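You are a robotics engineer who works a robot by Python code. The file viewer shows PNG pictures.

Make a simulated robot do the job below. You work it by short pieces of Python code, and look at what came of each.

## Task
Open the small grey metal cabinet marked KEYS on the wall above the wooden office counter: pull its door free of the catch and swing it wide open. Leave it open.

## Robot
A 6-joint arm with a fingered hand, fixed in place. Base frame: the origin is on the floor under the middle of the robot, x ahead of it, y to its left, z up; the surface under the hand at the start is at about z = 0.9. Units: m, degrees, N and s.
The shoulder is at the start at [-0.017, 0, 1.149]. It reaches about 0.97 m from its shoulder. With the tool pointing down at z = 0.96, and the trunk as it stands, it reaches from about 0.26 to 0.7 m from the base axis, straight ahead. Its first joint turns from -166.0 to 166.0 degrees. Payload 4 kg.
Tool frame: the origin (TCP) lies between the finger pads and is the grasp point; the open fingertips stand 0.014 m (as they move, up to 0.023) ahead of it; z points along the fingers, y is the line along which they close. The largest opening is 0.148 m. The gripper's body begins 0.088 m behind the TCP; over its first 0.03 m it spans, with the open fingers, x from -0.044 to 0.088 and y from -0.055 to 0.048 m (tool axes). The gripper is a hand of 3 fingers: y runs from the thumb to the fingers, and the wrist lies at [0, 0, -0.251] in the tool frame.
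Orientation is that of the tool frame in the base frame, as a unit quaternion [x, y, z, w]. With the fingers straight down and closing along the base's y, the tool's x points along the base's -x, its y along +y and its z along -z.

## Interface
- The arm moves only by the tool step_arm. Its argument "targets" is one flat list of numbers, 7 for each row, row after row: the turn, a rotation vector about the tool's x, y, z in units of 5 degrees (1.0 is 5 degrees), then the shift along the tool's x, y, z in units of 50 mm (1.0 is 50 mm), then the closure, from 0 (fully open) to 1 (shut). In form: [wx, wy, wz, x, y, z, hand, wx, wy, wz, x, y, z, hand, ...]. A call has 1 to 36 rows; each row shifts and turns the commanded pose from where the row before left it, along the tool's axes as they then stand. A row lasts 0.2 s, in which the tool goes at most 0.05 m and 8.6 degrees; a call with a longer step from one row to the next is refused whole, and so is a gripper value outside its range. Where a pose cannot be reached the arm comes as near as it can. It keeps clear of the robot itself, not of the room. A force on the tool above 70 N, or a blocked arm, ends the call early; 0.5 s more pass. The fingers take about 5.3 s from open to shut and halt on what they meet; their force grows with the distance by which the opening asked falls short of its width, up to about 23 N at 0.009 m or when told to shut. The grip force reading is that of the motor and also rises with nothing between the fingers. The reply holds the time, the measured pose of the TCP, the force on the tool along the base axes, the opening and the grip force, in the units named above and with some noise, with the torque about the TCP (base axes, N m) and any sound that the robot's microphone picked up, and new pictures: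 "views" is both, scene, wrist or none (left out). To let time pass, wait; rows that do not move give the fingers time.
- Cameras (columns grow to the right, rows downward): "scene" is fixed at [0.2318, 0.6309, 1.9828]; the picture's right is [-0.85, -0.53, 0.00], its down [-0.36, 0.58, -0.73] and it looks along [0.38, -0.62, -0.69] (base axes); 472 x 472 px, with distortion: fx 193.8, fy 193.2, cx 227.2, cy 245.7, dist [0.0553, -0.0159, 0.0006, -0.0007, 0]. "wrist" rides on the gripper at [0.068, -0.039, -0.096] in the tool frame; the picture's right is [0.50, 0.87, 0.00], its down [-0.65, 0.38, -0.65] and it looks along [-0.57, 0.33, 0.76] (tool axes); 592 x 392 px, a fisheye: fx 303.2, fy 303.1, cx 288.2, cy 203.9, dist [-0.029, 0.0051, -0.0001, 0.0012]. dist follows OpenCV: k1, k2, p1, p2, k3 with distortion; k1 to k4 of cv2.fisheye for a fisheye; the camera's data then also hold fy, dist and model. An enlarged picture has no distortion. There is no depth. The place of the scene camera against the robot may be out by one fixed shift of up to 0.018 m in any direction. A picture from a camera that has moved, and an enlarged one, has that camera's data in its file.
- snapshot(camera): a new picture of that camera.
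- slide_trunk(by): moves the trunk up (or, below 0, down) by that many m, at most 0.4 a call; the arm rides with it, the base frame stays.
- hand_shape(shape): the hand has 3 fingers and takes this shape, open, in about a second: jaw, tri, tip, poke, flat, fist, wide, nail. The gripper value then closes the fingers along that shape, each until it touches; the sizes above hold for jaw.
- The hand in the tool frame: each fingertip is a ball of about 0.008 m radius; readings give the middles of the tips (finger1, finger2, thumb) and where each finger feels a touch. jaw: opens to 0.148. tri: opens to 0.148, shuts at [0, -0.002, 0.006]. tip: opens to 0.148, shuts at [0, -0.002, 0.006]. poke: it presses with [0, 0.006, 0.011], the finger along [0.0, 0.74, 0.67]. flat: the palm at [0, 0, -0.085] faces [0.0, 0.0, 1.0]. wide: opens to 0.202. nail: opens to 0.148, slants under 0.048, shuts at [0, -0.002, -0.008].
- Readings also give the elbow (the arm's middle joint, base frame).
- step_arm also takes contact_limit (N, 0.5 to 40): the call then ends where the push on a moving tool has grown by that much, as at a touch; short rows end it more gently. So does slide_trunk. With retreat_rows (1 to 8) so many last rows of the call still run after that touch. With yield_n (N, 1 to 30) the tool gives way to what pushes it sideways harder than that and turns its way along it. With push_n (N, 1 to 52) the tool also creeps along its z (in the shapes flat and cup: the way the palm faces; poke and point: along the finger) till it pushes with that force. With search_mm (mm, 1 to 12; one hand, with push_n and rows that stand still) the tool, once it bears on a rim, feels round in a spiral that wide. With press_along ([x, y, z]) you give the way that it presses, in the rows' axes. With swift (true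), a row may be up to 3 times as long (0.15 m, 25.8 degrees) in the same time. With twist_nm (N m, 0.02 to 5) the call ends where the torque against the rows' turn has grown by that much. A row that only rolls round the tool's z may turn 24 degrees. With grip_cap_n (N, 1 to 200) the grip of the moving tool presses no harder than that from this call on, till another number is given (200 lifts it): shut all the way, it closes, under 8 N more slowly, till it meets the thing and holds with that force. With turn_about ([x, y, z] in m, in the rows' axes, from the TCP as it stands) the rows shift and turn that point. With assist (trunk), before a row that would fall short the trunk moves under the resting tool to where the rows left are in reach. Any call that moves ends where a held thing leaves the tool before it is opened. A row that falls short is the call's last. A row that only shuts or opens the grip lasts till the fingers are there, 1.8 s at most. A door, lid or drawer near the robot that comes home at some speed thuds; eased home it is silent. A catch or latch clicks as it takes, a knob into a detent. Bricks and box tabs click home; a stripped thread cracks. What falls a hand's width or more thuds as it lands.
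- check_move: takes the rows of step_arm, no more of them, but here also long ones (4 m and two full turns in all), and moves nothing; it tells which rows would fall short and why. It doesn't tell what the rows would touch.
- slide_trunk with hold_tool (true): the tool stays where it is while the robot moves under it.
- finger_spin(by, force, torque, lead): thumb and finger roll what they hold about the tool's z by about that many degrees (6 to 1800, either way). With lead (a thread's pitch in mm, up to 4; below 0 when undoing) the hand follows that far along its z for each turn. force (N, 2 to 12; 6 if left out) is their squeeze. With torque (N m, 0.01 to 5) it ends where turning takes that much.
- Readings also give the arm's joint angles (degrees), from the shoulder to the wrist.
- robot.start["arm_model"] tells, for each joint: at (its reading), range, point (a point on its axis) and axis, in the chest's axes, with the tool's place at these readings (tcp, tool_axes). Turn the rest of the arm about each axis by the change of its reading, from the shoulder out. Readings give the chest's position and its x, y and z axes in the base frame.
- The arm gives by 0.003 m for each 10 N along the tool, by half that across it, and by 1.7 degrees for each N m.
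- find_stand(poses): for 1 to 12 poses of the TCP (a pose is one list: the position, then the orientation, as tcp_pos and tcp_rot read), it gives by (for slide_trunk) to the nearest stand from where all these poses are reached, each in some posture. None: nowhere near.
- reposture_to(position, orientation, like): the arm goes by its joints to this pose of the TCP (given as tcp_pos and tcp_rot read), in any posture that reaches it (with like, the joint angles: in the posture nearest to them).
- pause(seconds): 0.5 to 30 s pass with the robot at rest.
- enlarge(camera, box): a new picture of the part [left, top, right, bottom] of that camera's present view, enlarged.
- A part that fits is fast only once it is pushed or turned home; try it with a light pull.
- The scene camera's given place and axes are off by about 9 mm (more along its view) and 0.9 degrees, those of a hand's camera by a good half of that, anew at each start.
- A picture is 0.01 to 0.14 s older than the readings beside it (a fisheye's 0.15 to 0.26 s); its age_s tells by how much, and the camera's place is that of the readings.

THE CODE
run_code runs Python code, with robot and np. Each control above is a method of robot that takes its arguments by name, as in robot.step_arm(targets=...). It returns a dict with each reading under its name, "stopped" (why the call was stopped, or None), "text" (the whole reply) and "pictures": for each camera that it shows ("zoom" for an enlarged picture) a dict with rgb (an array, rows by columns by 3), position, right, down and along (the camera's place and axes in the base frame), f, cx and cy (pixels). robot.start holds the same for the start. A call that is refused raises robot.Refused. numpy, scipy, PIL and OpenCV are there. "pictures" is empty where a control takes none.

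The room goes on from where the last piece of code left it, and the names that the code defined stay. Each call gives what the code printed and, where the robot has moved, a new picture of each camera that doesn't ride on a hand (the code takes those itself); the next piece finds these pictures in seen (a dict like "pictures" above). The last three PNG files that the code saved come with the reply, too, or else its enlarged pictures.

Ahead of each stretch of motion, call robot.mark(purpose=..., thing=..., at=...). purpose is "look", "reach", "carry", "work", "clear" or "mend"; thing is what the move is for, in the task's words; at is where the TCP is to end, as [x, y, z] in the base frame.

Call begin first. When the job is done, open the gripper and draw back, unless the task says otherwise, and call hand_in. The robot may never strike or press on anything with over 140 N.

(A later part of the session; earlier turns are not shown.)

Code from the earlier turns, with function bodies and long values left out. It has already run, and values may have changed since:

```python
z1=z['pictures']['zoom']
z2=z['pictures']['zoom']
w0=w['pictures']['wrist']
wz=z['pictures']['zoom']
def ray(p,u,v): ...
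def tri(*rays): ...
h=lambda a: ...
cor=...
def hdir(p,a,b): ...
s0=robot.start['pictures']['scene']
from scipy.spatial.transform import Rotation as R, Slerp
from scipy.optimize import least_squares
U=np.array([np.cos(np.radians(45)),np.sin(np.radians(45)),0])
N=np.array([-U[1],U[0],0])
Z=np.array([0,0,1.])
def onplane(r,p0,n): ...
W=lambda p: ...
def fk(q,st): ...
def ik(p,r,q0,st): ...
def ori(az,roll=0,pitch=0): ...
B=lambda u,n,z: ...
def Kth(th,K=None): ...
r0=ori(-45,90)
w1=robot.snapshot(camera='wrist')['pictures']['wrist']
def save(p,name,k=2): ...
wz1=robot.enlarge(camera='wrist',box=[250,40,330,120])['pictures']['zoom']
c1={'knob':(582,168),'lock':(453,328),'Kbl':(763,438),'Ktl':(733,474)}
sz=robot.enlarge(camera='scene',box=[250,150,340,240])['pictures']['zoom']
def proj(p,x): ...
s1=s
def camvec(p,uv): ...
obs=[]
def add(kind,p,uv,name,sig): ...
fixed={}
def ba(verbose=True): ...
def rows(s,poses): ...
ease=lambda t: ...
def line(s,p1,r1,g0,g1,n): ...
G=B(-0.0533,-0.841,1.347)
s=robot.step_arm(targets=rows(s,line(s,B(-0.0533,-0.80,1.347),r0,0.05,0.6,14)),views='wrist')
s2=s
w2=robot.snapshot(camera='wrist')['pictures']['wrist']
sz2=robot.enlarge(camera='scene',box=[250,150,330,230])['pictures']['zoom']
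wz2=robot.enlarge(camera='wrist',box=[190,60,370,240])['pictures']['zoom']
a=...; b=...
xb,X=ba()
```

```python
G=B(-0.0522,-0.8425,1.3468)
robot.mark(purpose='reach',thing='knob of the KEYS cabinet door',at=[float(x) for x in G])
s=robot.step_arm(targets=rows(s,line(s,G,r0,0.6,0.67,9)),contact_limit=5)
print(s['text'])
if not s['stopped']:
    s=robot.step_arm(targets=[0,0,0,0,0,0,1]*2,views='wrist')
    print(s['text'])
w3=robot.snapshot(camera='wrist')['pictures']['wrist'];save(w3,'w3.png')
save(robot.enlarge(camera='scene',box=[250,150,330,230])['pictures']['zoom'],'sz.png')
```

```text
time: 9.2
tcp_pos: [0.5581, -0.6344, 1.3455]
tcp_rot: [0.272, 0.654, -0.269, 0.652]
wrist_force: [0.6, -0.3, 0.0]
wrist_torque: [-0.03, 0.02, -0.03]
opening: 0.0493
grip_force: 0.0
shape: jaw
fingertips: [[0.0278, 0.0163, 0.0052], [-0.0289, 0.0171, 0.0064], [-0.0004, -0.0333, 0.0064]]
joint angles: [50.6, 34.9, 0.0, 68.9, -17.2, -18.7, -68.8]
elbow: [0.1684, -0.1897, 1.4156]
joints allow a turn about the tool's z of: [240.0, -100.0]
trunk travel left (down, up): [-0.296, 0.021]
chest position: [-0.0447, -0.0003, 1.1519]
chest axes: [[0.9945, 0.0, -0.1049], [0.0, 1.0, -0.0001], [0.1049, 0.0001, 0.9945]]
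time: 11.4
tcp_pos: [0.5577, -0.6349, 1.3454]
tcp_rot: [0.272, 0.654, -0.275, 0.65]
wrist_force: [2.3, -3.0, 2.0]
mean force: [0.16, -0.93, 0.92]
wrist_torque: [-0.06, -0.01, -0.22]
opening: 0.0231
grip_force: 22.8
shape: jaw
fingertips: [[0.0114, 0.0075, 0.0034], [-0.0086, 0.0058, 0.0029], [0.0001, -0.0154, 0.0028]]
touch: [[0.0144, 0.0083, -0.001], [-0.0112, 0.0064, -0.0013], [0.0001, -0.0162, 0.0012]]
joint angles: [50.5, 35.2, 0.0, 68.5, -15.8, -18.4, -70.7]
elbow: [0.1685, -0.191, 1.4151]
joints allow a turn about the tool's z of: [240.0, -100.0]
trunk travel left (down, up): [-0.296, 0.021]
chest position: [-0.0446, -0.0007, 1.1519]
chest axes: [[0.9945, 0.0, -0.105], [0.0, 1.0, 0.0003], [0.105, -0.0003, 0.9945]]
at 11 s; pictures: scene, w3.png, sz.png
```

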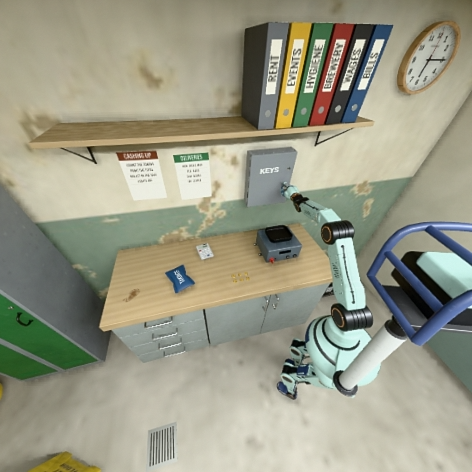

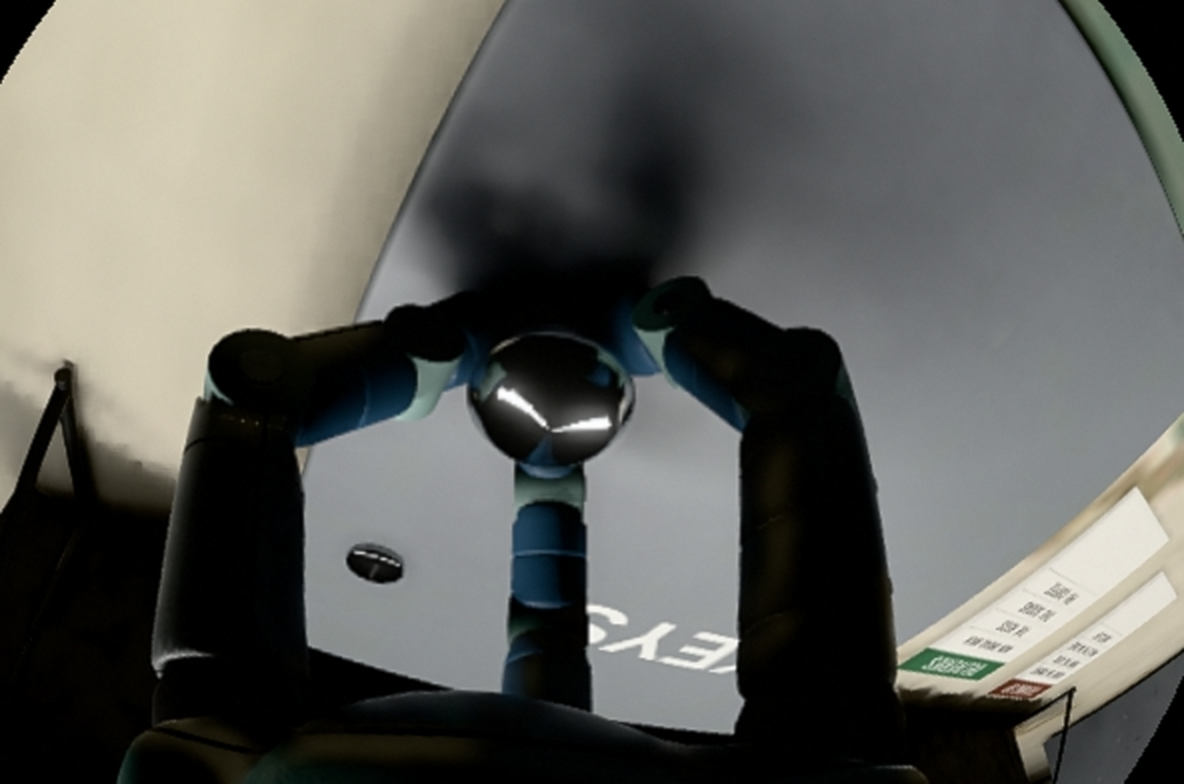

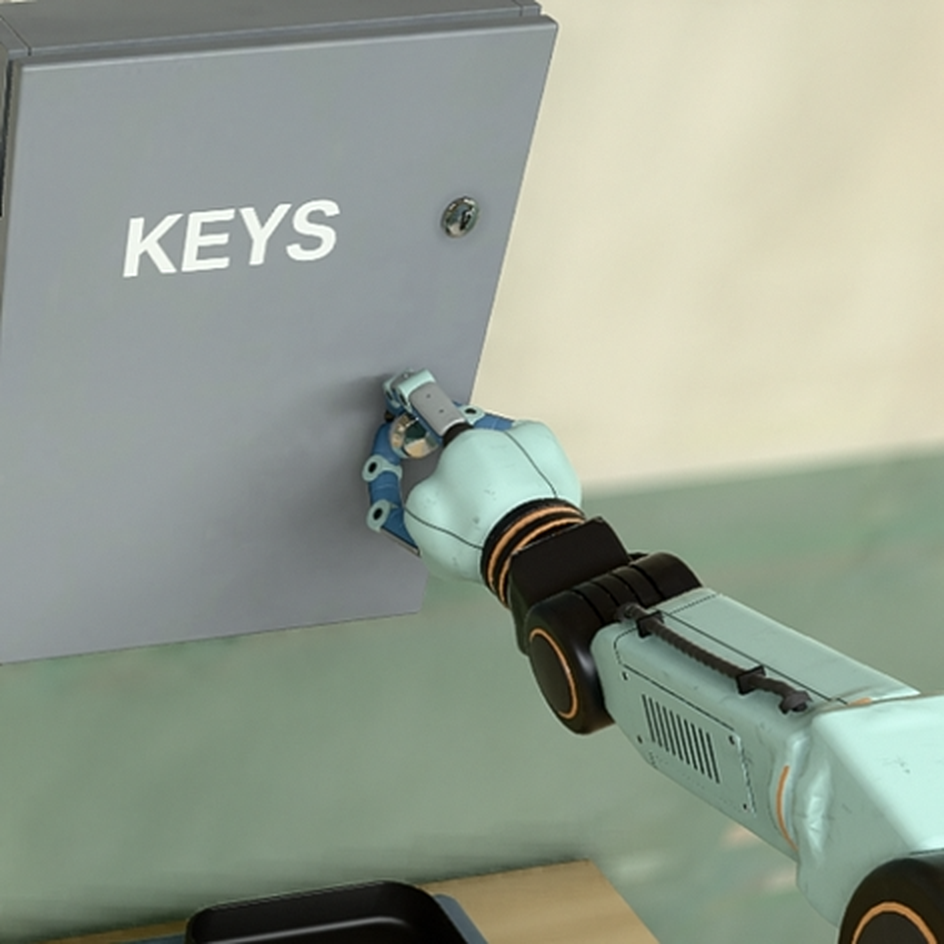

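```python
H=B(0.195,-0.867,1.346)
Gp=np.array(s['tcp_pos']);Gr=R.from_quat(s['tcp_rot'])
def arc(th): 
    rz=R.from_euler('z',-th,degrees=True);return H+rz.apply(Gp-H),rz*Gr
robot.mark(purpose='work',thing='door of the KEYS cabinet: pull it free of the catch',at=[float(x) for x in arc(15)[0]])
ths=np.cumsum([.3,.5,.7,.9,1,1,1.1,1.1,1.2,1.2,1.2,1.2,1.2,1.2,1.2])
s=robot.step_arm(targets=rows(s,[(*arc(t),1) for t in ths]),contact_limit=35)
print(ths[-1],arc(ths[-1])[0]);print(s['text'])
w4=robot.snapshot(camera='wrist')['pictures']['wrist'];save(w4,'w4.png')
sz4=robot.enlarge(camera='scene',box=[235,140,325,230])['pictures']['zoom'];save(sz4,'sz.png')
```

```text
14.999999999999996 [ 0.5229 -0.5794  1.3454]
time: 15.0
tcp_pos: [0.5216, -0.5786, 1.3473]
tcp_rot: [0.354, 0.613, -0.357, 0.609]
wrist_force: [0.9, -0.9, 2.0]
wrist_torque: [-0.01, 0.04, -0.31]
opening: 0.023
grip_force: 16.2
shape: jaw
fingertips: [[0.0135, 0.0065, 0.0043], [-0.0084, 0.0051, 0.0037], [0.0008, -0.0161, 0.0031]]
touch: [[0.0141, 0.0083, -0.0011], [-0.011, 0.0062, 0.0001], [0.0001, -0.0169, 0.0033]]
joint angles: [42.7, 25.3, 0.0, 84.6, 39.6, -28.7, -122.0]
elbow: [0.1585, -0.1345, 1.4546]
joints allow a turn about the tool's z of: [290.0, -50.0]
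trunk travel left (down, up): [-0.296, 0.021]
chest position: [-0.0446, -0.0005, 1.1519]
chest axes: [[0.9945, 0.0, -0.105], [0.0, 1.0, 0.0001], [0.105, -0.0001, 0.9945]]
at 15 s; pictures: scene, w4.png, sz.png
```

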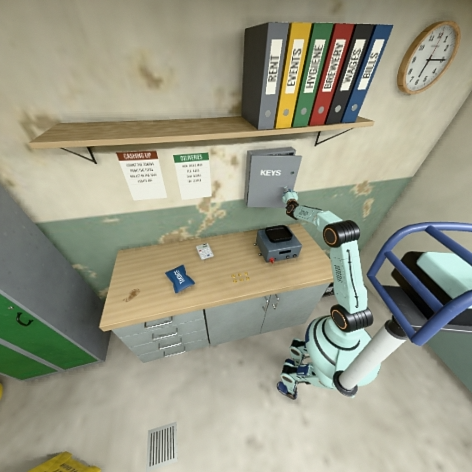

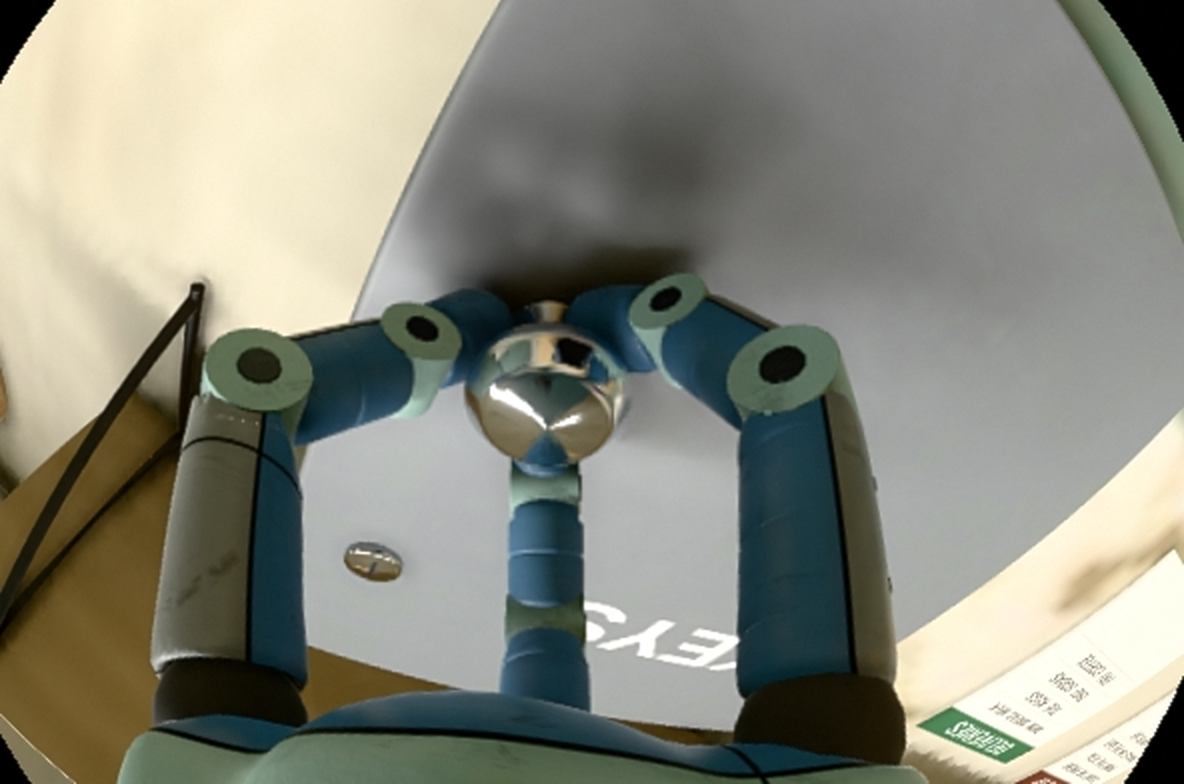

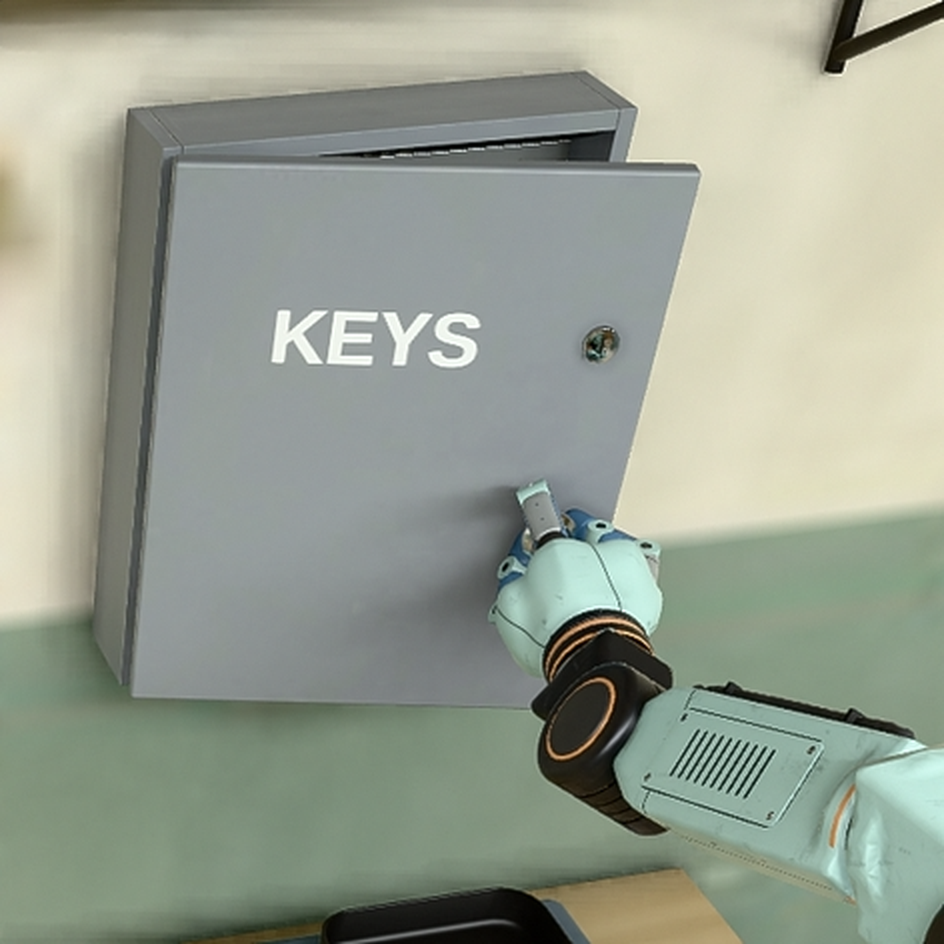

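```python
ths=15+43*np.array([ease(t) for t in np.arange(1,21)/20])
tg=rows(s,[(*arc(t),1) for t in ths])
c=robot.check_move(targets=tg);print(c['text'])
```

```text
every row is in reach
fingertips at the last pose, as now bent (base frame): [[0.519, -0.401, 1.333], [0.517, -0.401, 1.355], [0.496, -0.395, 1.346]]
at 15 s; pictures: scene
```

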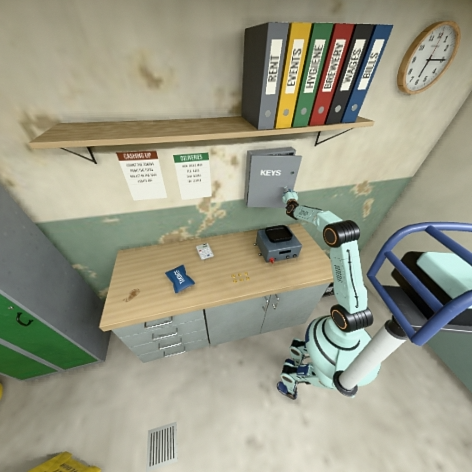

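```python
robot.mark(purpose='work',thing='door of the KEYS cabinet: swing it open',at=[float(x) for x in arc(58)[0]])
p15,r15=arc(15)
s=robot.step_arm(targets=tg)
print(arc(58)[0]);print(s['text'])
w5=robot.snapshot(camera='wrist')['pictures']['wrist'];save(w5,'w5.png')
sz5=robot.enlarge(camera='scene',box=[215,135,335,255])['pictures']['zoom'];save(sz5,'sz.png')
```

```text
[ 0.5131 -0.3959  1.3454]
time: 19.5
tcp_pos: [0.5072, -0.3956, 1.3459]
tcp_rot: [0.556, 0.44, -0.556, 0.433]
wrist_force: [-10.4, 2.0, 0.1]
wrist_torque: [-0.06, -0.01, -0.24]
opening: 0.0234
grip_force: 23.0
shape: jaw
fingertips: [[0.0129, 0.0056, 0.003], [-0.0089, 0.0031, 0.0028], [0.0001, -0.0169, 0.0029]]
touch: [[0.0148, 0.0071, -0.0024], [-0.0104, 0.005, -0.0012], [0.0004, -0.018, 0.0032]]
joint angles: [15.3, 33.0, 0.0, 69.1, 91.4, -88.1, -162.6]
elbow: [0.2371, -0.0622, 1.4159]
joints allow a turn about the tool's z of: [330.0, -10.0]
trunk travel left (down, up): [-0.296, 0.021]
chest position: [-0.0478, -0.0003, 1.1513]
chest axes: [[0.9946, 0.0, -0.1034], [0.0, 1.0, -0.0003], [0.1034, 0.0003, 0.9946]]
at 20 s; pictures: scene, w5.png, sz.png
```

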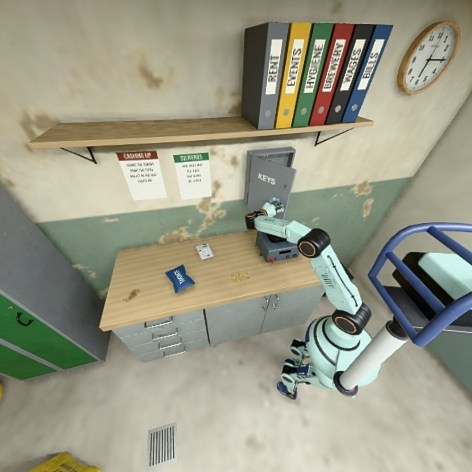

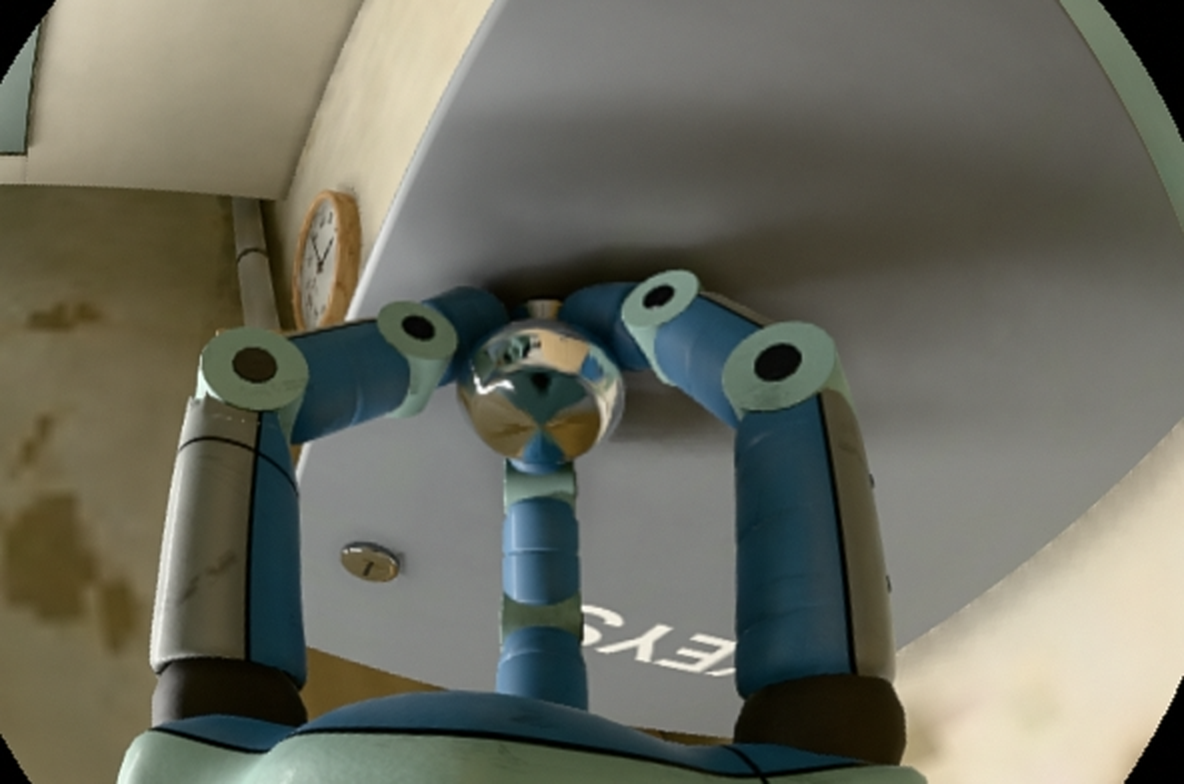

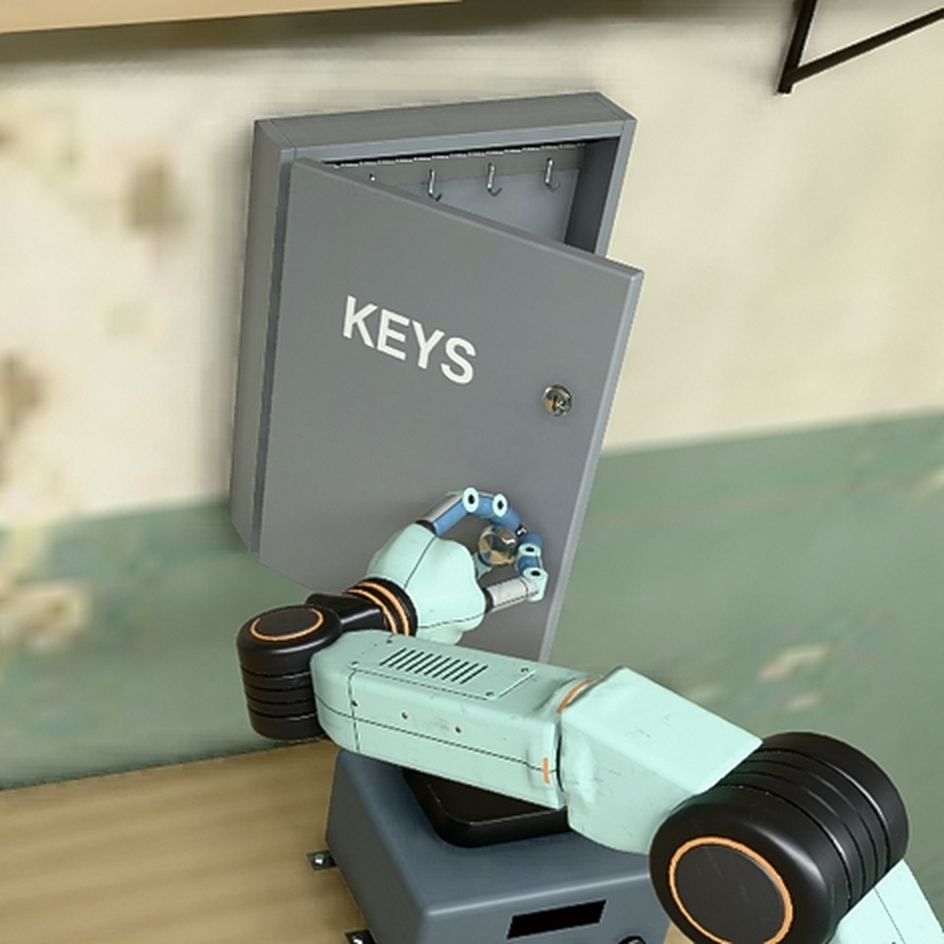

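```python
c=robot.check_move(targets=[0,0,0,0,0,0,1]);print(c)
print(np.array(s['tcp_pos'])+R.from_quat(s['tcp_rot']).apply(s['fingertips']))
def cray(p,uv,kind):
    c=xb[0:6] if kind=='w' else xb[6:12]
    M=np.array([p['right'],p['down'],p['along']])
    return np.array(p['position'])+M.T@c[:3], M.T@R.from_rotvec(c[3:]).apply(camvec(p,uv))
for p,a,b in ((z1,(252,240),(787,197)),(sz4,(178,165),(701,174)),(sz5,(297,165),(632,277))):
    A_,B_=[W(onplane(cray(p,h(x),'s'),np.array([0,0,1.5585]),Z)) for x in (a,b)]
    print(A_,B_,np.linalg.norm(A_-B_),np.degrees(np.arctan2(B_[1]-A_[1],A_[0]-B_[0])))
print(W(onplane(cray(sz5,h((644,271)),'s'),np.array([0,0,1.5585]),Z)))
```

```text
{'stopped': None, 'text': 'every row is in reach\nfingertips at the last pose, as now bent (base frame): [[0.517, -0.4, 1.333], [0.515, -0.399, 1.355], [0.495, -0.395, 1.346]]', 'every row is in reach': '', 'fingertips at the last pose, as now bent (base frame)': [[0.517, -0.4, 1.333], [0.515, -0.399, 1.355], [0.495, -0.395, 1.346]], 'pictures': {}}
[[ 0.5118 -0.3997  1.3329]
 [ 0.5096 -0.3991  1.3548]
 [ 0.4901 -0.3944  1.3459]]
[ 0.1982 -0.8641  1.5585] [-0.0942 -0.8574  1.5585] 0.292464008843604 1.3120359234584011
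[ 0.1974 -0.8566  1.5585] [-0.083  -0.7744  1.5585] 0.2921969928508646 16.32377971162267
[ 0.1959 -0.8505  1.5585] [ 0.0461 -0.6068  1.5585] 0.2860728959699435 58.42978328478662
[ 0.0339 -0.6136  1.5585]
at 20 s; pictures: scene
```

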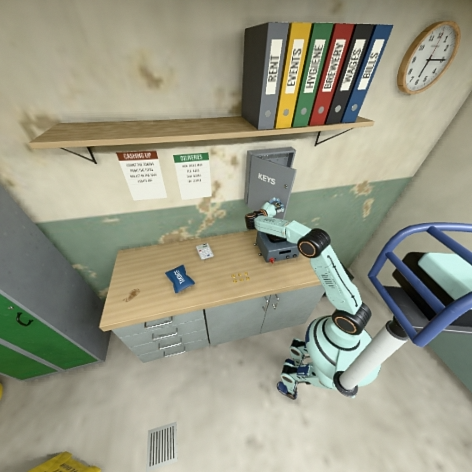

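```python
def cmd(s,g):
    c=robot.check_move(targets=[0,0,0,0,0,0,g])
    ft=np.array(c['fingertips at the last pose, as now bent (base frame)'])
    return {'tcp_pos':(ft-R.from_quat(s['tcp_rot']).apply(s['fingertips'])).mean(0),'tcp_rot':s['tcp_rot']}
H=B(0.196,-0.858,1.346)
def D(th,r,n,z=1.346):
    rz=R.from_euler('z',-th,degrees=True);p=H+rz.apply(-U*r+N*n);p[2]=z;return p
def toD(th,p):
    d=R.from_euler('z',th,degrees=True).apply(np.array(p)-H);return np.array([-d@U,d@N,p[2]])
TH=58.5
print(toD(TH,s['tcp_pos']))
c0=cmd(s,1);rr=R.from_quat(s['tcp_rot'])
pk=np.array(s['tcp_pos'])+rr.apply([0,-0.0025,0])
pb=pk+rr.apply([0,0,-0.04])
robot.mark(purpose='clear',thing='knob of the KEYS cabinet door',at=[float(x) for x in pb])
poses=[(c0['tcp_pos']+(pk-c0['tcp_pos'])*t,rr,1) for t in (.5,1)]
tg=rows(c0,poses)+[0,0,0,0,0,0,0.62]
s=robot.step_arm(targets=tg);print(s['text'])
if s['opening']>0.05 and not s['stopped']:
    s=robot.step_arm(targets=sum([[0,0,0,0,0,-d/50,0.62] for d in (4,8,10,10,8)],[]));print(s['text'])
w6=robot.snapshot(camera='wrist')['pictures']['wrist'];save(w6,'w6.png')
sz6=robot.enlarge(camera='scene',box=[215,135,335,255])['pictures']['zoom'];save(sz6,'sz.png')
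```

```text
[0.2484 0.0149 1.3459]
time: 21.3
tcp_pos: [0.5063, -0.3942, 1.3449]
tcp_rot: [0.553, 0.443, -0.553, 0.438]
wrist_force: [0.2, -0.4, -0.2]
wrist_torque: [-0.02, 0.0, 0.03]
opening: 0.0564
grip_force: 0.0
shape: jaw
fingertips: [[0.0312, 0.0176, 0.006], [-0.032, 0.0182, 0.0057], [0.0003, -0.0374, 0.0061]]
joint angles: [15.2, 31.8, 0.0, 71.2, 91.2, -87.4, -161.6]
elbow: [0.2326, -0.0625, 1.4232]
joints allow a turn about the tool's z of: [330.0, -10.0]
trunk travel left (down, up): [-0.296, 0.021]
chest position: [-0.0471, -0.0004, 1.1517]
chest axes: [[0.9945, 0.0, -0.105], [0.0, 1.0, 0.0], [0.105, 0.0, 0.9945]]
time: 22.6
tcp_pos: [0.5145, -0.3571, 1.3467]
tcp_rot: [0.554, 0.443, -0.554, 0.437]
wrist_force: [-0.1, -0.3, 0.1]
wrist_torque: [0.02, 0.0, -0.03]
opening: 0.0559
grip_force: 0.0
shape: jaw
fingertips: [[0.0312, 0.0176, 0.006], [-0.032, 0.0182, 0.0057], [-0.0001, -0.0363, 0.0051]]
joint angles: [11.3, 31.5, 0.0, 71.2, 92.0, -91.2, -161.7]
elbow: [0.235, -0.0461, 1.425]
joints allow a turn about the tool's z of: [330.0, -10.0]
trunk travel left (down, up): [-0.296, 0.021]
chest position: [-0.047, -0.0004, 1.1517]
chest axes: [[0.9945, 0.0, -0.105], [0.0, 1.0, 0.0], [0.105, 0.0, 0.9945]]
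at 23 s; pictures: scene, w6.png, sz.png
```

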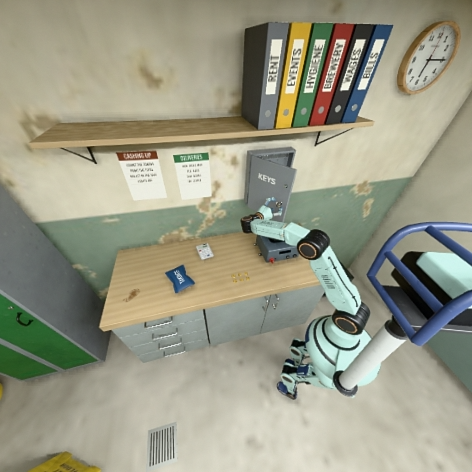

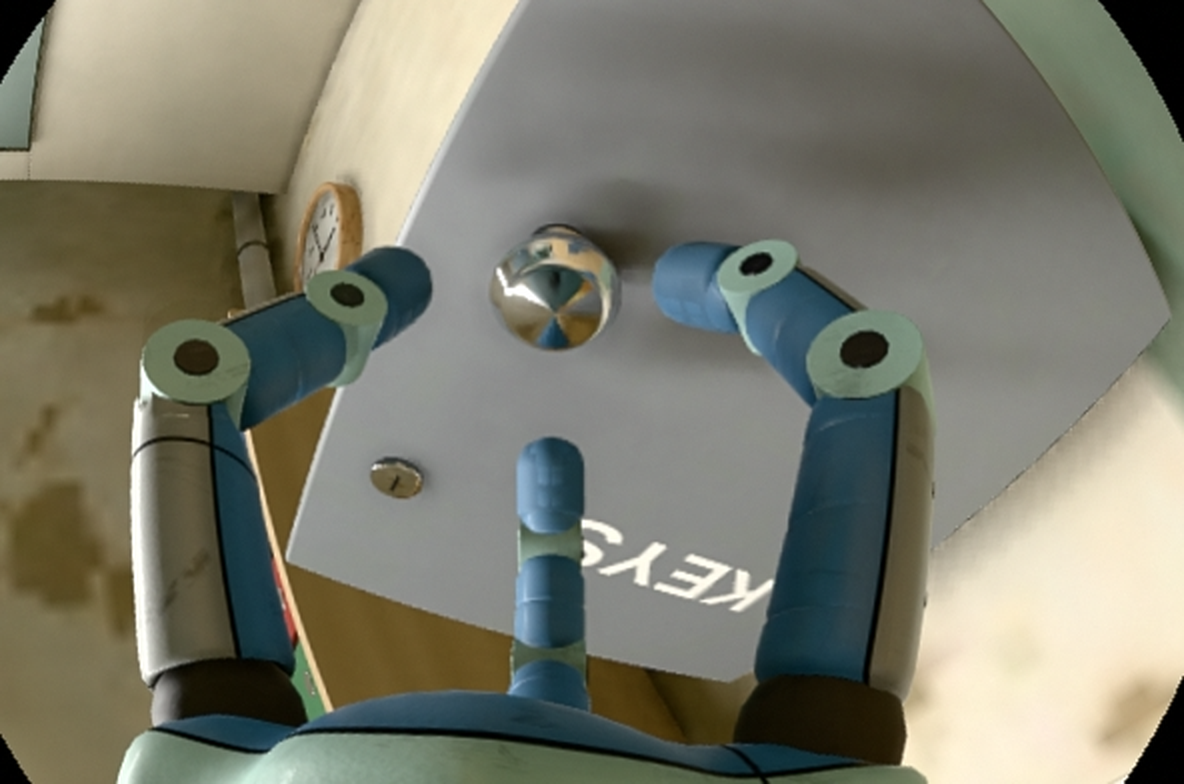

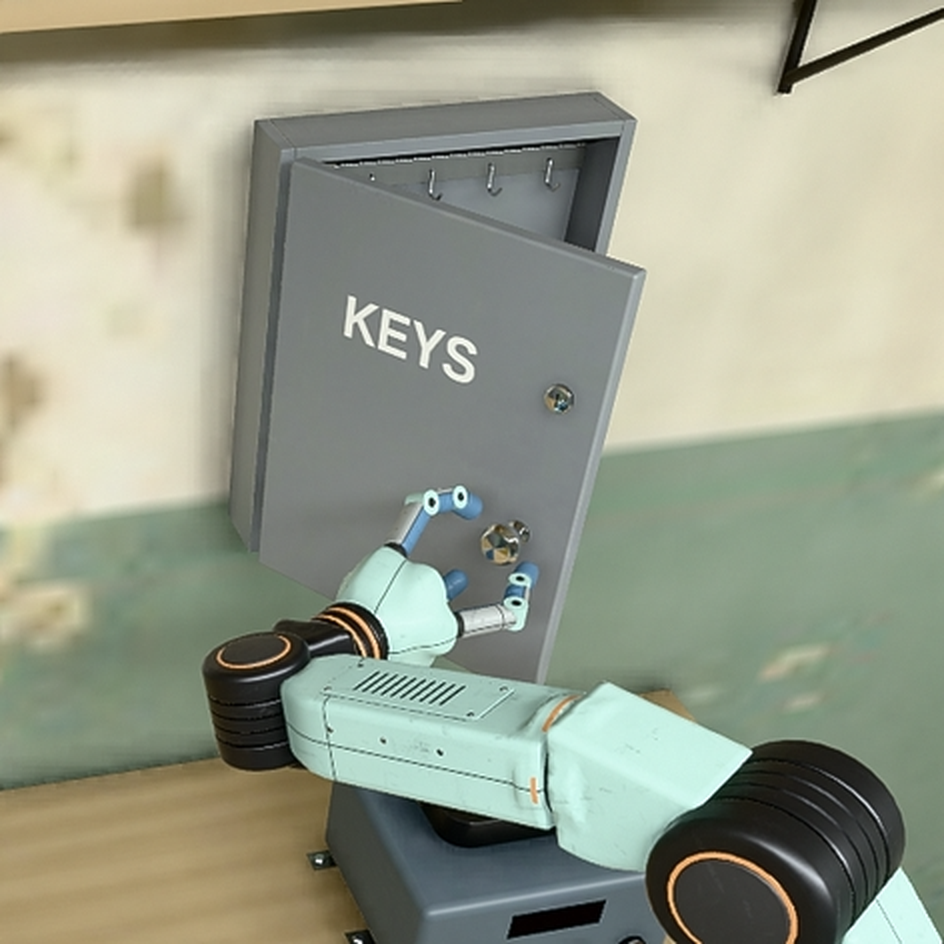

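```python
from scipy.interpolate import CubicSpline
TH=58.0
sph=[]
for a in (30,150,270):
    e=np.array([np.cos(np.radians(a)),np.sin(np.radians(a)),0])
    ch=[e*.036+Z*.006,e*.05-Z*.012,e*.064-Z*.037,e*.04-Z*.09]
    for i in range(3):
        for t in np.linspace(0,1,5): sph.append((ch[i]*(1-t)+ch[i+1]*t,.008+.001*(i+t)))
sph+=[(np.array([0,0,-.115]),.055),(np.array([.068,-.039,-.096]),.028),(np.array([0,0,-.18]),.05),(np.array([0,0,-.25]),.065)]
SP=np.array([a for a,b in sph]);SR=np.array([b for a,b in sph])
def clear(th,p,r):
    q=np.array([toD(th,x) for x in p+r.apply(SP)])
    def box(lo_,hi_): return (np.linalg.norm(np.maximum(0,np.maximum(np.array(lo_)-q,q-np.array(hi_))),axis=1)-SR).min()
    return box([0,-.017,1.205],[.294,-.002,1.56]),box([.233,0,1.33],[.266,.029,1.363])
c0=cmd(s,.62);d0=toD(TH,c0['tcp_pos']);zt=R.from_quat(s['tcp_rot']).apply(Z);az0=np.degrees(np.arctan2(zt[1],zt[0]));print(d0,az0)
wp=np.array([[d0[0],d0[1],az0],[.295,.058,-78],[.335,.02,-45],[.335,-.04,-14],[.30,-.068,5],[.268,-.066,13]])
cs=CubicSpline([0,.2,.43,.66,.86,1],wp,bc_type='natural')
n=26;v=np.minimum(1,np.minimum(np.arange(1,n+1),np.arange(n,0,-1))/4.);tt=np.cumsum(v)/v.sum()
poses=[(D(TH,*cs(t)[:2]),ori(cs(t)[2],90),.62) for t in tt]
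q=s['joint angles']
for p,r,g in poses:
    q,e=ik(p,r,q,s);print(p.round(3),np.round(clear(TH,p,r),3),q.round(0),round(e,1),fk(q,s)[2][3].round(2))
tg=rows(c0,poses)
print(robot.check_move(targets=tg)['text'])
for th in (60,70,80,90,100,110):
    p=D(th,.268,-.035);r=ori(13-(th-58)*.5,90);q,e=ik(p,r,q,s);print(th,p.round(3),np.round(clear(th,p,r),3),q.round(0),round(e,1))
```

```text
[0.2504 0.0567 1.3461] -103.08612371289495
[ 0.512 -0.356  1.346] [0.044 0.019] [  11.   30.    0.   74.   91.  -90. -160.] 0.0 [ 0.23 -0.04  1.43]
[ 0.507 -0.354  1.346] [0.044 0.02 ] [  11.   28.    0.   78.   90.  -88. -158.] 0.0 [ 0.22 -0.04  1.44]
[ 0.5   -0.351  1.346] [0.043 0.022] [  11.   24.    0.   85.   89.  -84. -155.] 0.0 [ 0.2  -0.04  1.45]
[ 0.491 -0.348  1.346] [0.042 0.025] [  11.   19.    0.   93.   86.  -79. -152.] 0.0 [ 0.17 -0.03  1.47]
[ 0.482 -0.346  1.346] [0.042 0.026] [  12.   14.    0.  100.   82.  -74. -149.] 0.0 [ 0.15 -0.03  1.49]
[ 0.472 -0.345  1.346] [0.042 0.028] [  13.   10.    0.  107.   77.  -69. -145.] 0.0 [ 0.12 -0.02  1.5 ]
[ 0.462 -0.347  1.346] [0.042 0.03 ] [  16.    6.    0.  113.   71.  -62. -141.] 0.0 [ 0.09 -0.02  1.51]
[ 0.452 -0.35   1.346] [0.042 0.033] [  19.    1.    0.  118.   63.  -56. -135.] 0.0 [ 0.07 -0.02  1.52]
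[ 0.443 -0.355  1.346] [0.043 0.037] [  24.   -2.    0.  123.   53.  -49. -128.] 0.0 [ 0.05 -0.01  1.52]
[ 0.434 -0.361  1.346] [0.041 0.041] [  29.   -5.    0.  126.   38.  -42. -117.] 0.0 [ 0.03 -0.    1.52]
[ 0.426 -0.37   1.346] [0.037 0.046] [  36.   -6.    0.  128.   19.  -38. -101.] 0.0 [0.02 0.   1.52]
[ 0.42  -0.379  1.346] [0.033 0.051] [ 43.  -6.   0. 128.  -4. -37. -83.] 0.0 [0.02 0.   1.52]
[ 0.414 -0.39   1.346] [0.03  0.055] [ 50.  -4.   0. 127. -24. -41. -67.] 0.0 [ 0.03 -0.01  1.52]
[ 0.411 -0.401  1.346] [0.029 0.058] [ 56.  -2.   0. 125. -39. -46. -55.] 0.0 [ 0.04 -0.02  1.52]
[ 0.409 -0.413  1.346] [0.029 0.059] [ 61.   2.   0. 121. -50. -53. -47.] 0.0 [ 0.05 -0.04  1.52]
[ 0.409 -0.424  1.346] [0.028 0.06 ] [ 65.   5.   0. 117. -58. -59. -42.] 0.0 [ 0.05 -0.07  1.51]
[ 0.411 -0.435  1.346] [0.027 0.06 ] [ 67.   9.   0. 112. -64. -64. -38.] 0.0 [ 0.06 -0.09  1.51]
[ 0.415 -0.445  1.346] [0.025 0.06 ] [ 69.  13.   0. 107. -69. -69. -35.] 0.0 [ 0.07 -0.12  1.5 ]
[ 0.42  -0.453  1.346] [0.025 0.059] [ 69.  17.   0. 101. -73. -72. -32.] 0.0 [ 0.07 -0.14  1.49]
[ 0.427 -0.46   1.346] [0.025 0.057] [ 70.  21.   0.  96. -75. -75. -30.] 0.0 [ 0.08 -0.16  1.48]
[ 0.435 -0.466  1.346] [0.025 0.054] [ 70.  24.   0.  91. -77. -78. -27.] 0.0 [ 0.08 -0.17  1.47]
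[ 0.444 -0.469  1.346] [0.025 0.051] [ 69.  27.   0.  86. -79. -80. -25.] 0.0 [ 0.09 -0.19  1.46]
[ 0.454 -0.471  1.346] [0.024 0.047] [ 68.  29.   0.  82. -80. -81. -24.] 0.0 [ 0.09 -0.2   1.45]
[ 0.462 -0.472  1.346] [0.023 0.044] [ 68.  31.   0.  79. -81. -82. -22.] 0.0 [ 0.1  -0.21  1.44]
[ 0.467 -0.472  1.346] [0.023 0.042] [ 68.  32.   0.  77. -81. -83. -21.] 0.0 [ 0.1  -0.21  1.44]
[ 0.469 -0.472  1.346] [0.022 0.041] [ 67.  32.   0.  76. -81. -83. -21.] 0.0 [ 0.1  -0.22  1.43]
every row is in reach
fingertips at the last pose, as now bent (base frame): [[0.471, -0.452, 1.314], [0.471, -0.453, 1.377], [0.483, -0.505, 1.345]]
60 [ 0.477 -0.433  1.346] [-0.008  0.014] [ 65.  26.   0.  86. -79. -80. -25.] 0.0
70 [ 0.488 -0.387  1.346] [-0.008  0.015] [ 61.  18.   0.  99. -74. -73. -31.] 0.0
80 [ 0.506 -0.343  1.346] [-0.008  0.016] [ 55.  11.   0. 108. -67. -65. -36.] 0.0
90 [ 0.531 -0.303  1.346] [-0.007  0.017] [ 46.   7.   0. 113. -57. -55. -43.] 0.0
100 [ 0.563 -0.269  1.346] [-0.007  0.018] [ 37.   5.   0. 115. -43. -45. -53.] 0.0
110 [ 0.6   -0.24   1.346] [-0.006  0.019] [ 28.   6.   0. 113. -24. -37. -67.] 0.0
at 23 s; pictures: scene
```

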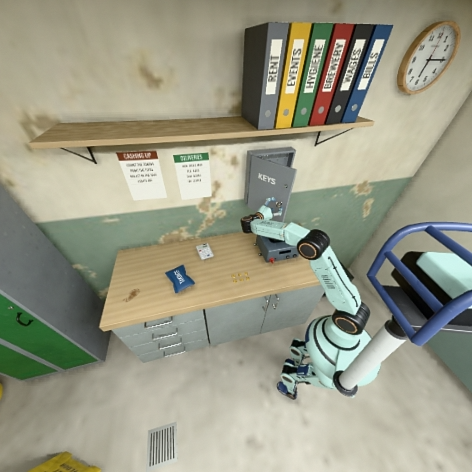

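```python
robot.mark(purpose='reach',thing='inner face of the KEYS cabinet door',at=[float(x) for x in poses[-1][0]])
s=robot.step_arm(targets=tg);print(s['text'])
w7=robot.snapshot(camera='wrist')['pictures']['wrist'];save(w7,'w7.png')
sz7=robot.enlarge(camera='scene',box=[215,135,335,255])['pictures']['zoom'];save(sz7,'sz.png')
```

```text
time: 28.1
tcp_pos: [0.4691, -0.4711, 1.3455]
tcp_rot: [-0.08, 0.704, 0.081, 0.701]
wrist_force: [-0.3, 1.3, -0.6]
wrist_torque: [0.0, -0.02, 0.03]
opening: 0.0558
grip_force: 0.1
shape: jaw
fingertips: [[0.0312, 0.0176, 0.006], [-0.032, 0.0182, 0.0057], [-0.0001, -0.0363, 0.0051]]
joint angles: [67.5, 32.3, 0.0, 76.4, -81.5, -83.0, -20.9]
elbow: [0.1038, -0.2149, 1.4339]
joints allow a turn about the tool's z of: [190.0, -150.0]
trunk travel left (down, up): [-0.296, 0.021]
chest position: [-0.047, -0.0003, 1.1517]
chest axes: [[0.9945, 0.0, -0.105], [0.0, 1.0, -0.0001], [0.105, 0.0001, 0.9945]]
at 28 s; pictures: scene, w7.png, sz.png
```

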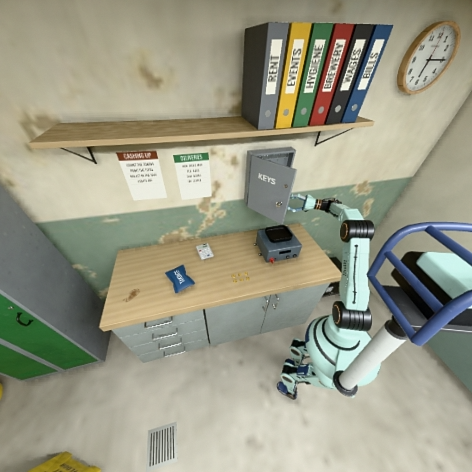

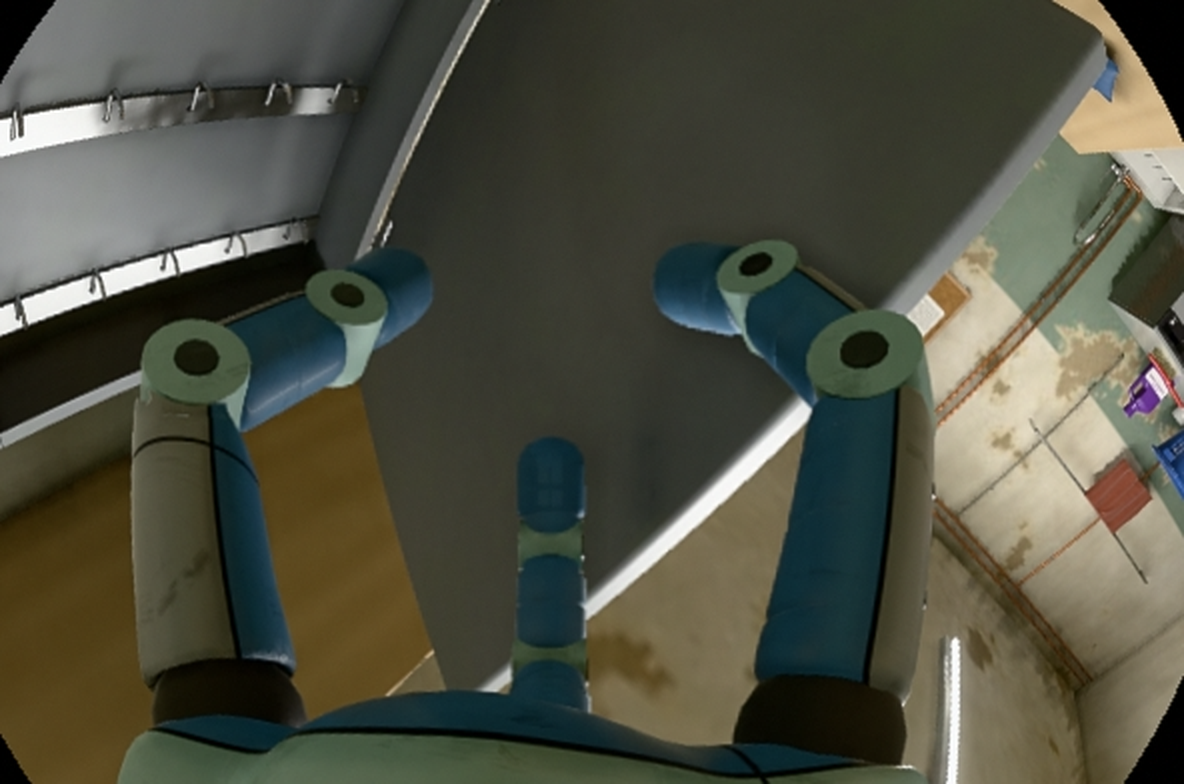

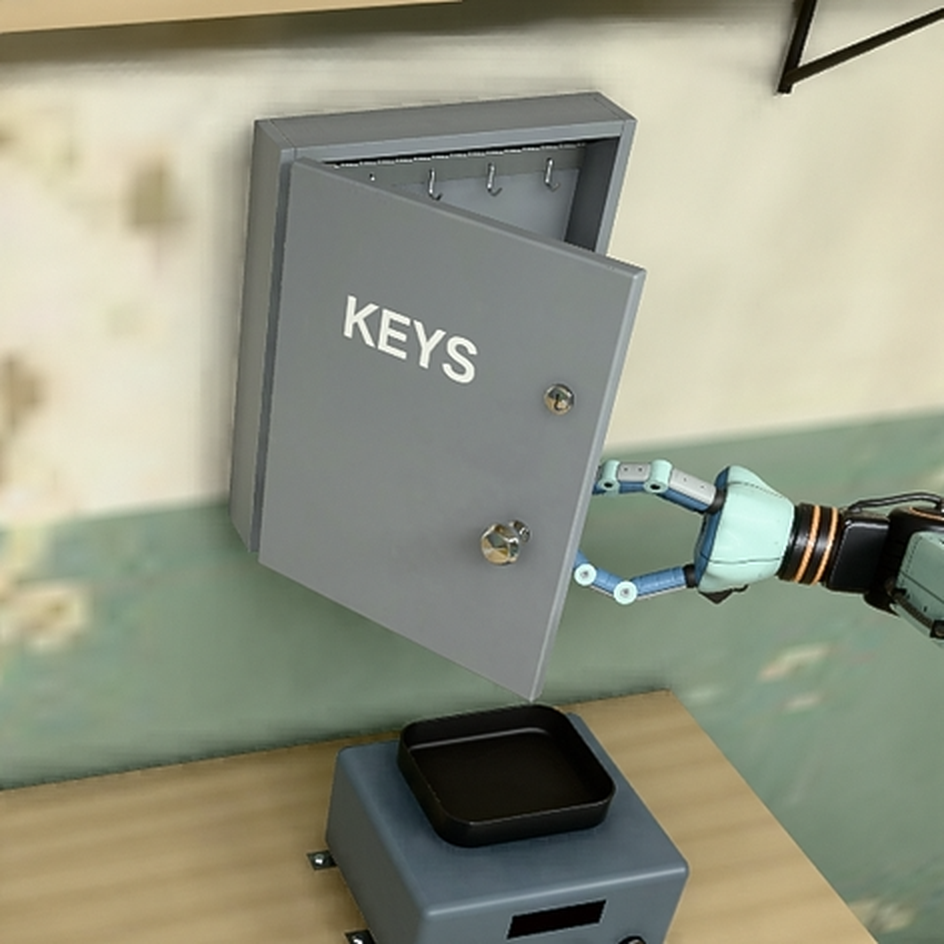

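```python
def push(th):
    r=.25+.018*(1-ease(np.clip((th-53)/6,0,1)))
    return D(th,r,-.043),ori(13-max(0,th-58)*.55,90),.62
robot.mark(purpose='work',thing='door of the KEYS cabinet: swing it wide open',at=[float(x) for x in push(108)[0]])
c0=cmd(s,.62)
ths=[54,55.3,56.7,58,59.4,61,63,65.5,68,70.5,73,75.5,78,80.3,82.3,84,85.2]
s=robot.step_arm(targets=rows(c0,[push(t) for t in ths]));print(s['text'])
if not s['stopped'] and np.linalg.norm(s['wrist_force'])<6:
    p,r,_=push(85.2)
    s=robot.step_arm(targets=rows({'tcp_pos':p,'tcp_rot':r.as_quat()},[push(t) for t in np.linspace(85.2,108,22)[1:]]),contact_limit=5);print(s['text'])
w8=robot.snapshot(camera='wrist')['pictures']['wrist'];save(w8,'w8.png')
sz8=robot.enlarge(camera='scene',box=[190,135,310,255])['pictures']['zoom'];save(sz8,'sz.png')
```

```text
time: 32.0
tcp_pos: [0.5267, -0.341, 1.3468]
tcp_rot: [0.014, 0.705, -0.014, 0.709]
wrist_force: [0.5, 0.5, -0.7]
wrist_torque: [-0.01, -0.01, -0.03]
opening: 0.0554
grip_force: 0.1
shape: jaw
fingertips: [[0.0312, 0.0176, 0.006], [-0.032, 0.0182, 0.0057], [-0.0001, -0.0363, 0.0051]]
joint angles: [50.8, 10.6, 0.0, 108.4, -60.9, -58.6, -39.5]
elbow: [0.0865, -0.0814, 1.5006]
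joints allow a turn about the tool's z of: [210.0, -130.0]
trunk travel left (down, up): [-0.296, 0.021]
chest position: [-0.0471, -0.0004, 1.1517]
chest axes: [[0.9945, 0.0, -0.105], [0.0, 1.0, 0.0], [0.105, 0.0, 0.9945]]
time: 36.8
tcp_pos: [0.5864, -0.27, 1.3465]
tcp_rot: [0.087, 0.701, -0.084, 0.703]
wrist_force: [-1.0, -1.1, 0.2]
wrist_torque: [0.03, 0.02, 0.02]
opening: 0.0556
grip_force: 0.0
shape: jaw
fingertips: [[0.031, 0.0171, 0.0065], [-0.0306, 0.0184, 0.0062], [-0.0001, -0.0363, 0.0051]]
touch: [[0.0276, 0.0203, 0.0144], [-0.0282, 0.0219, 0.0145], -]
joint angles: [31.8, 6.0, 0.0, 112.9, -28.8, -38.8, -63.2]
elbow: [0.0865, -0.0401, 1.5081]
joints allow a turn about the tool's z of: [230.0, -110.0]
trunk travel left (down, up): [-0.296, 0.021]
chest position: [-0.0473, -0.0005, 1.1517]
chest axes: [[0.9945, 0.0, -0.1047], [0.0, 1.0, 0.0001], [0.1047, -0.0001, 0.9945]]
stopped in row 21: the force on the tool changed by as much as was asked; the commanded pose now lies on the row's line, as far along as the tool got
at 37 s; pictures: scene, w8.png, sz.png
```

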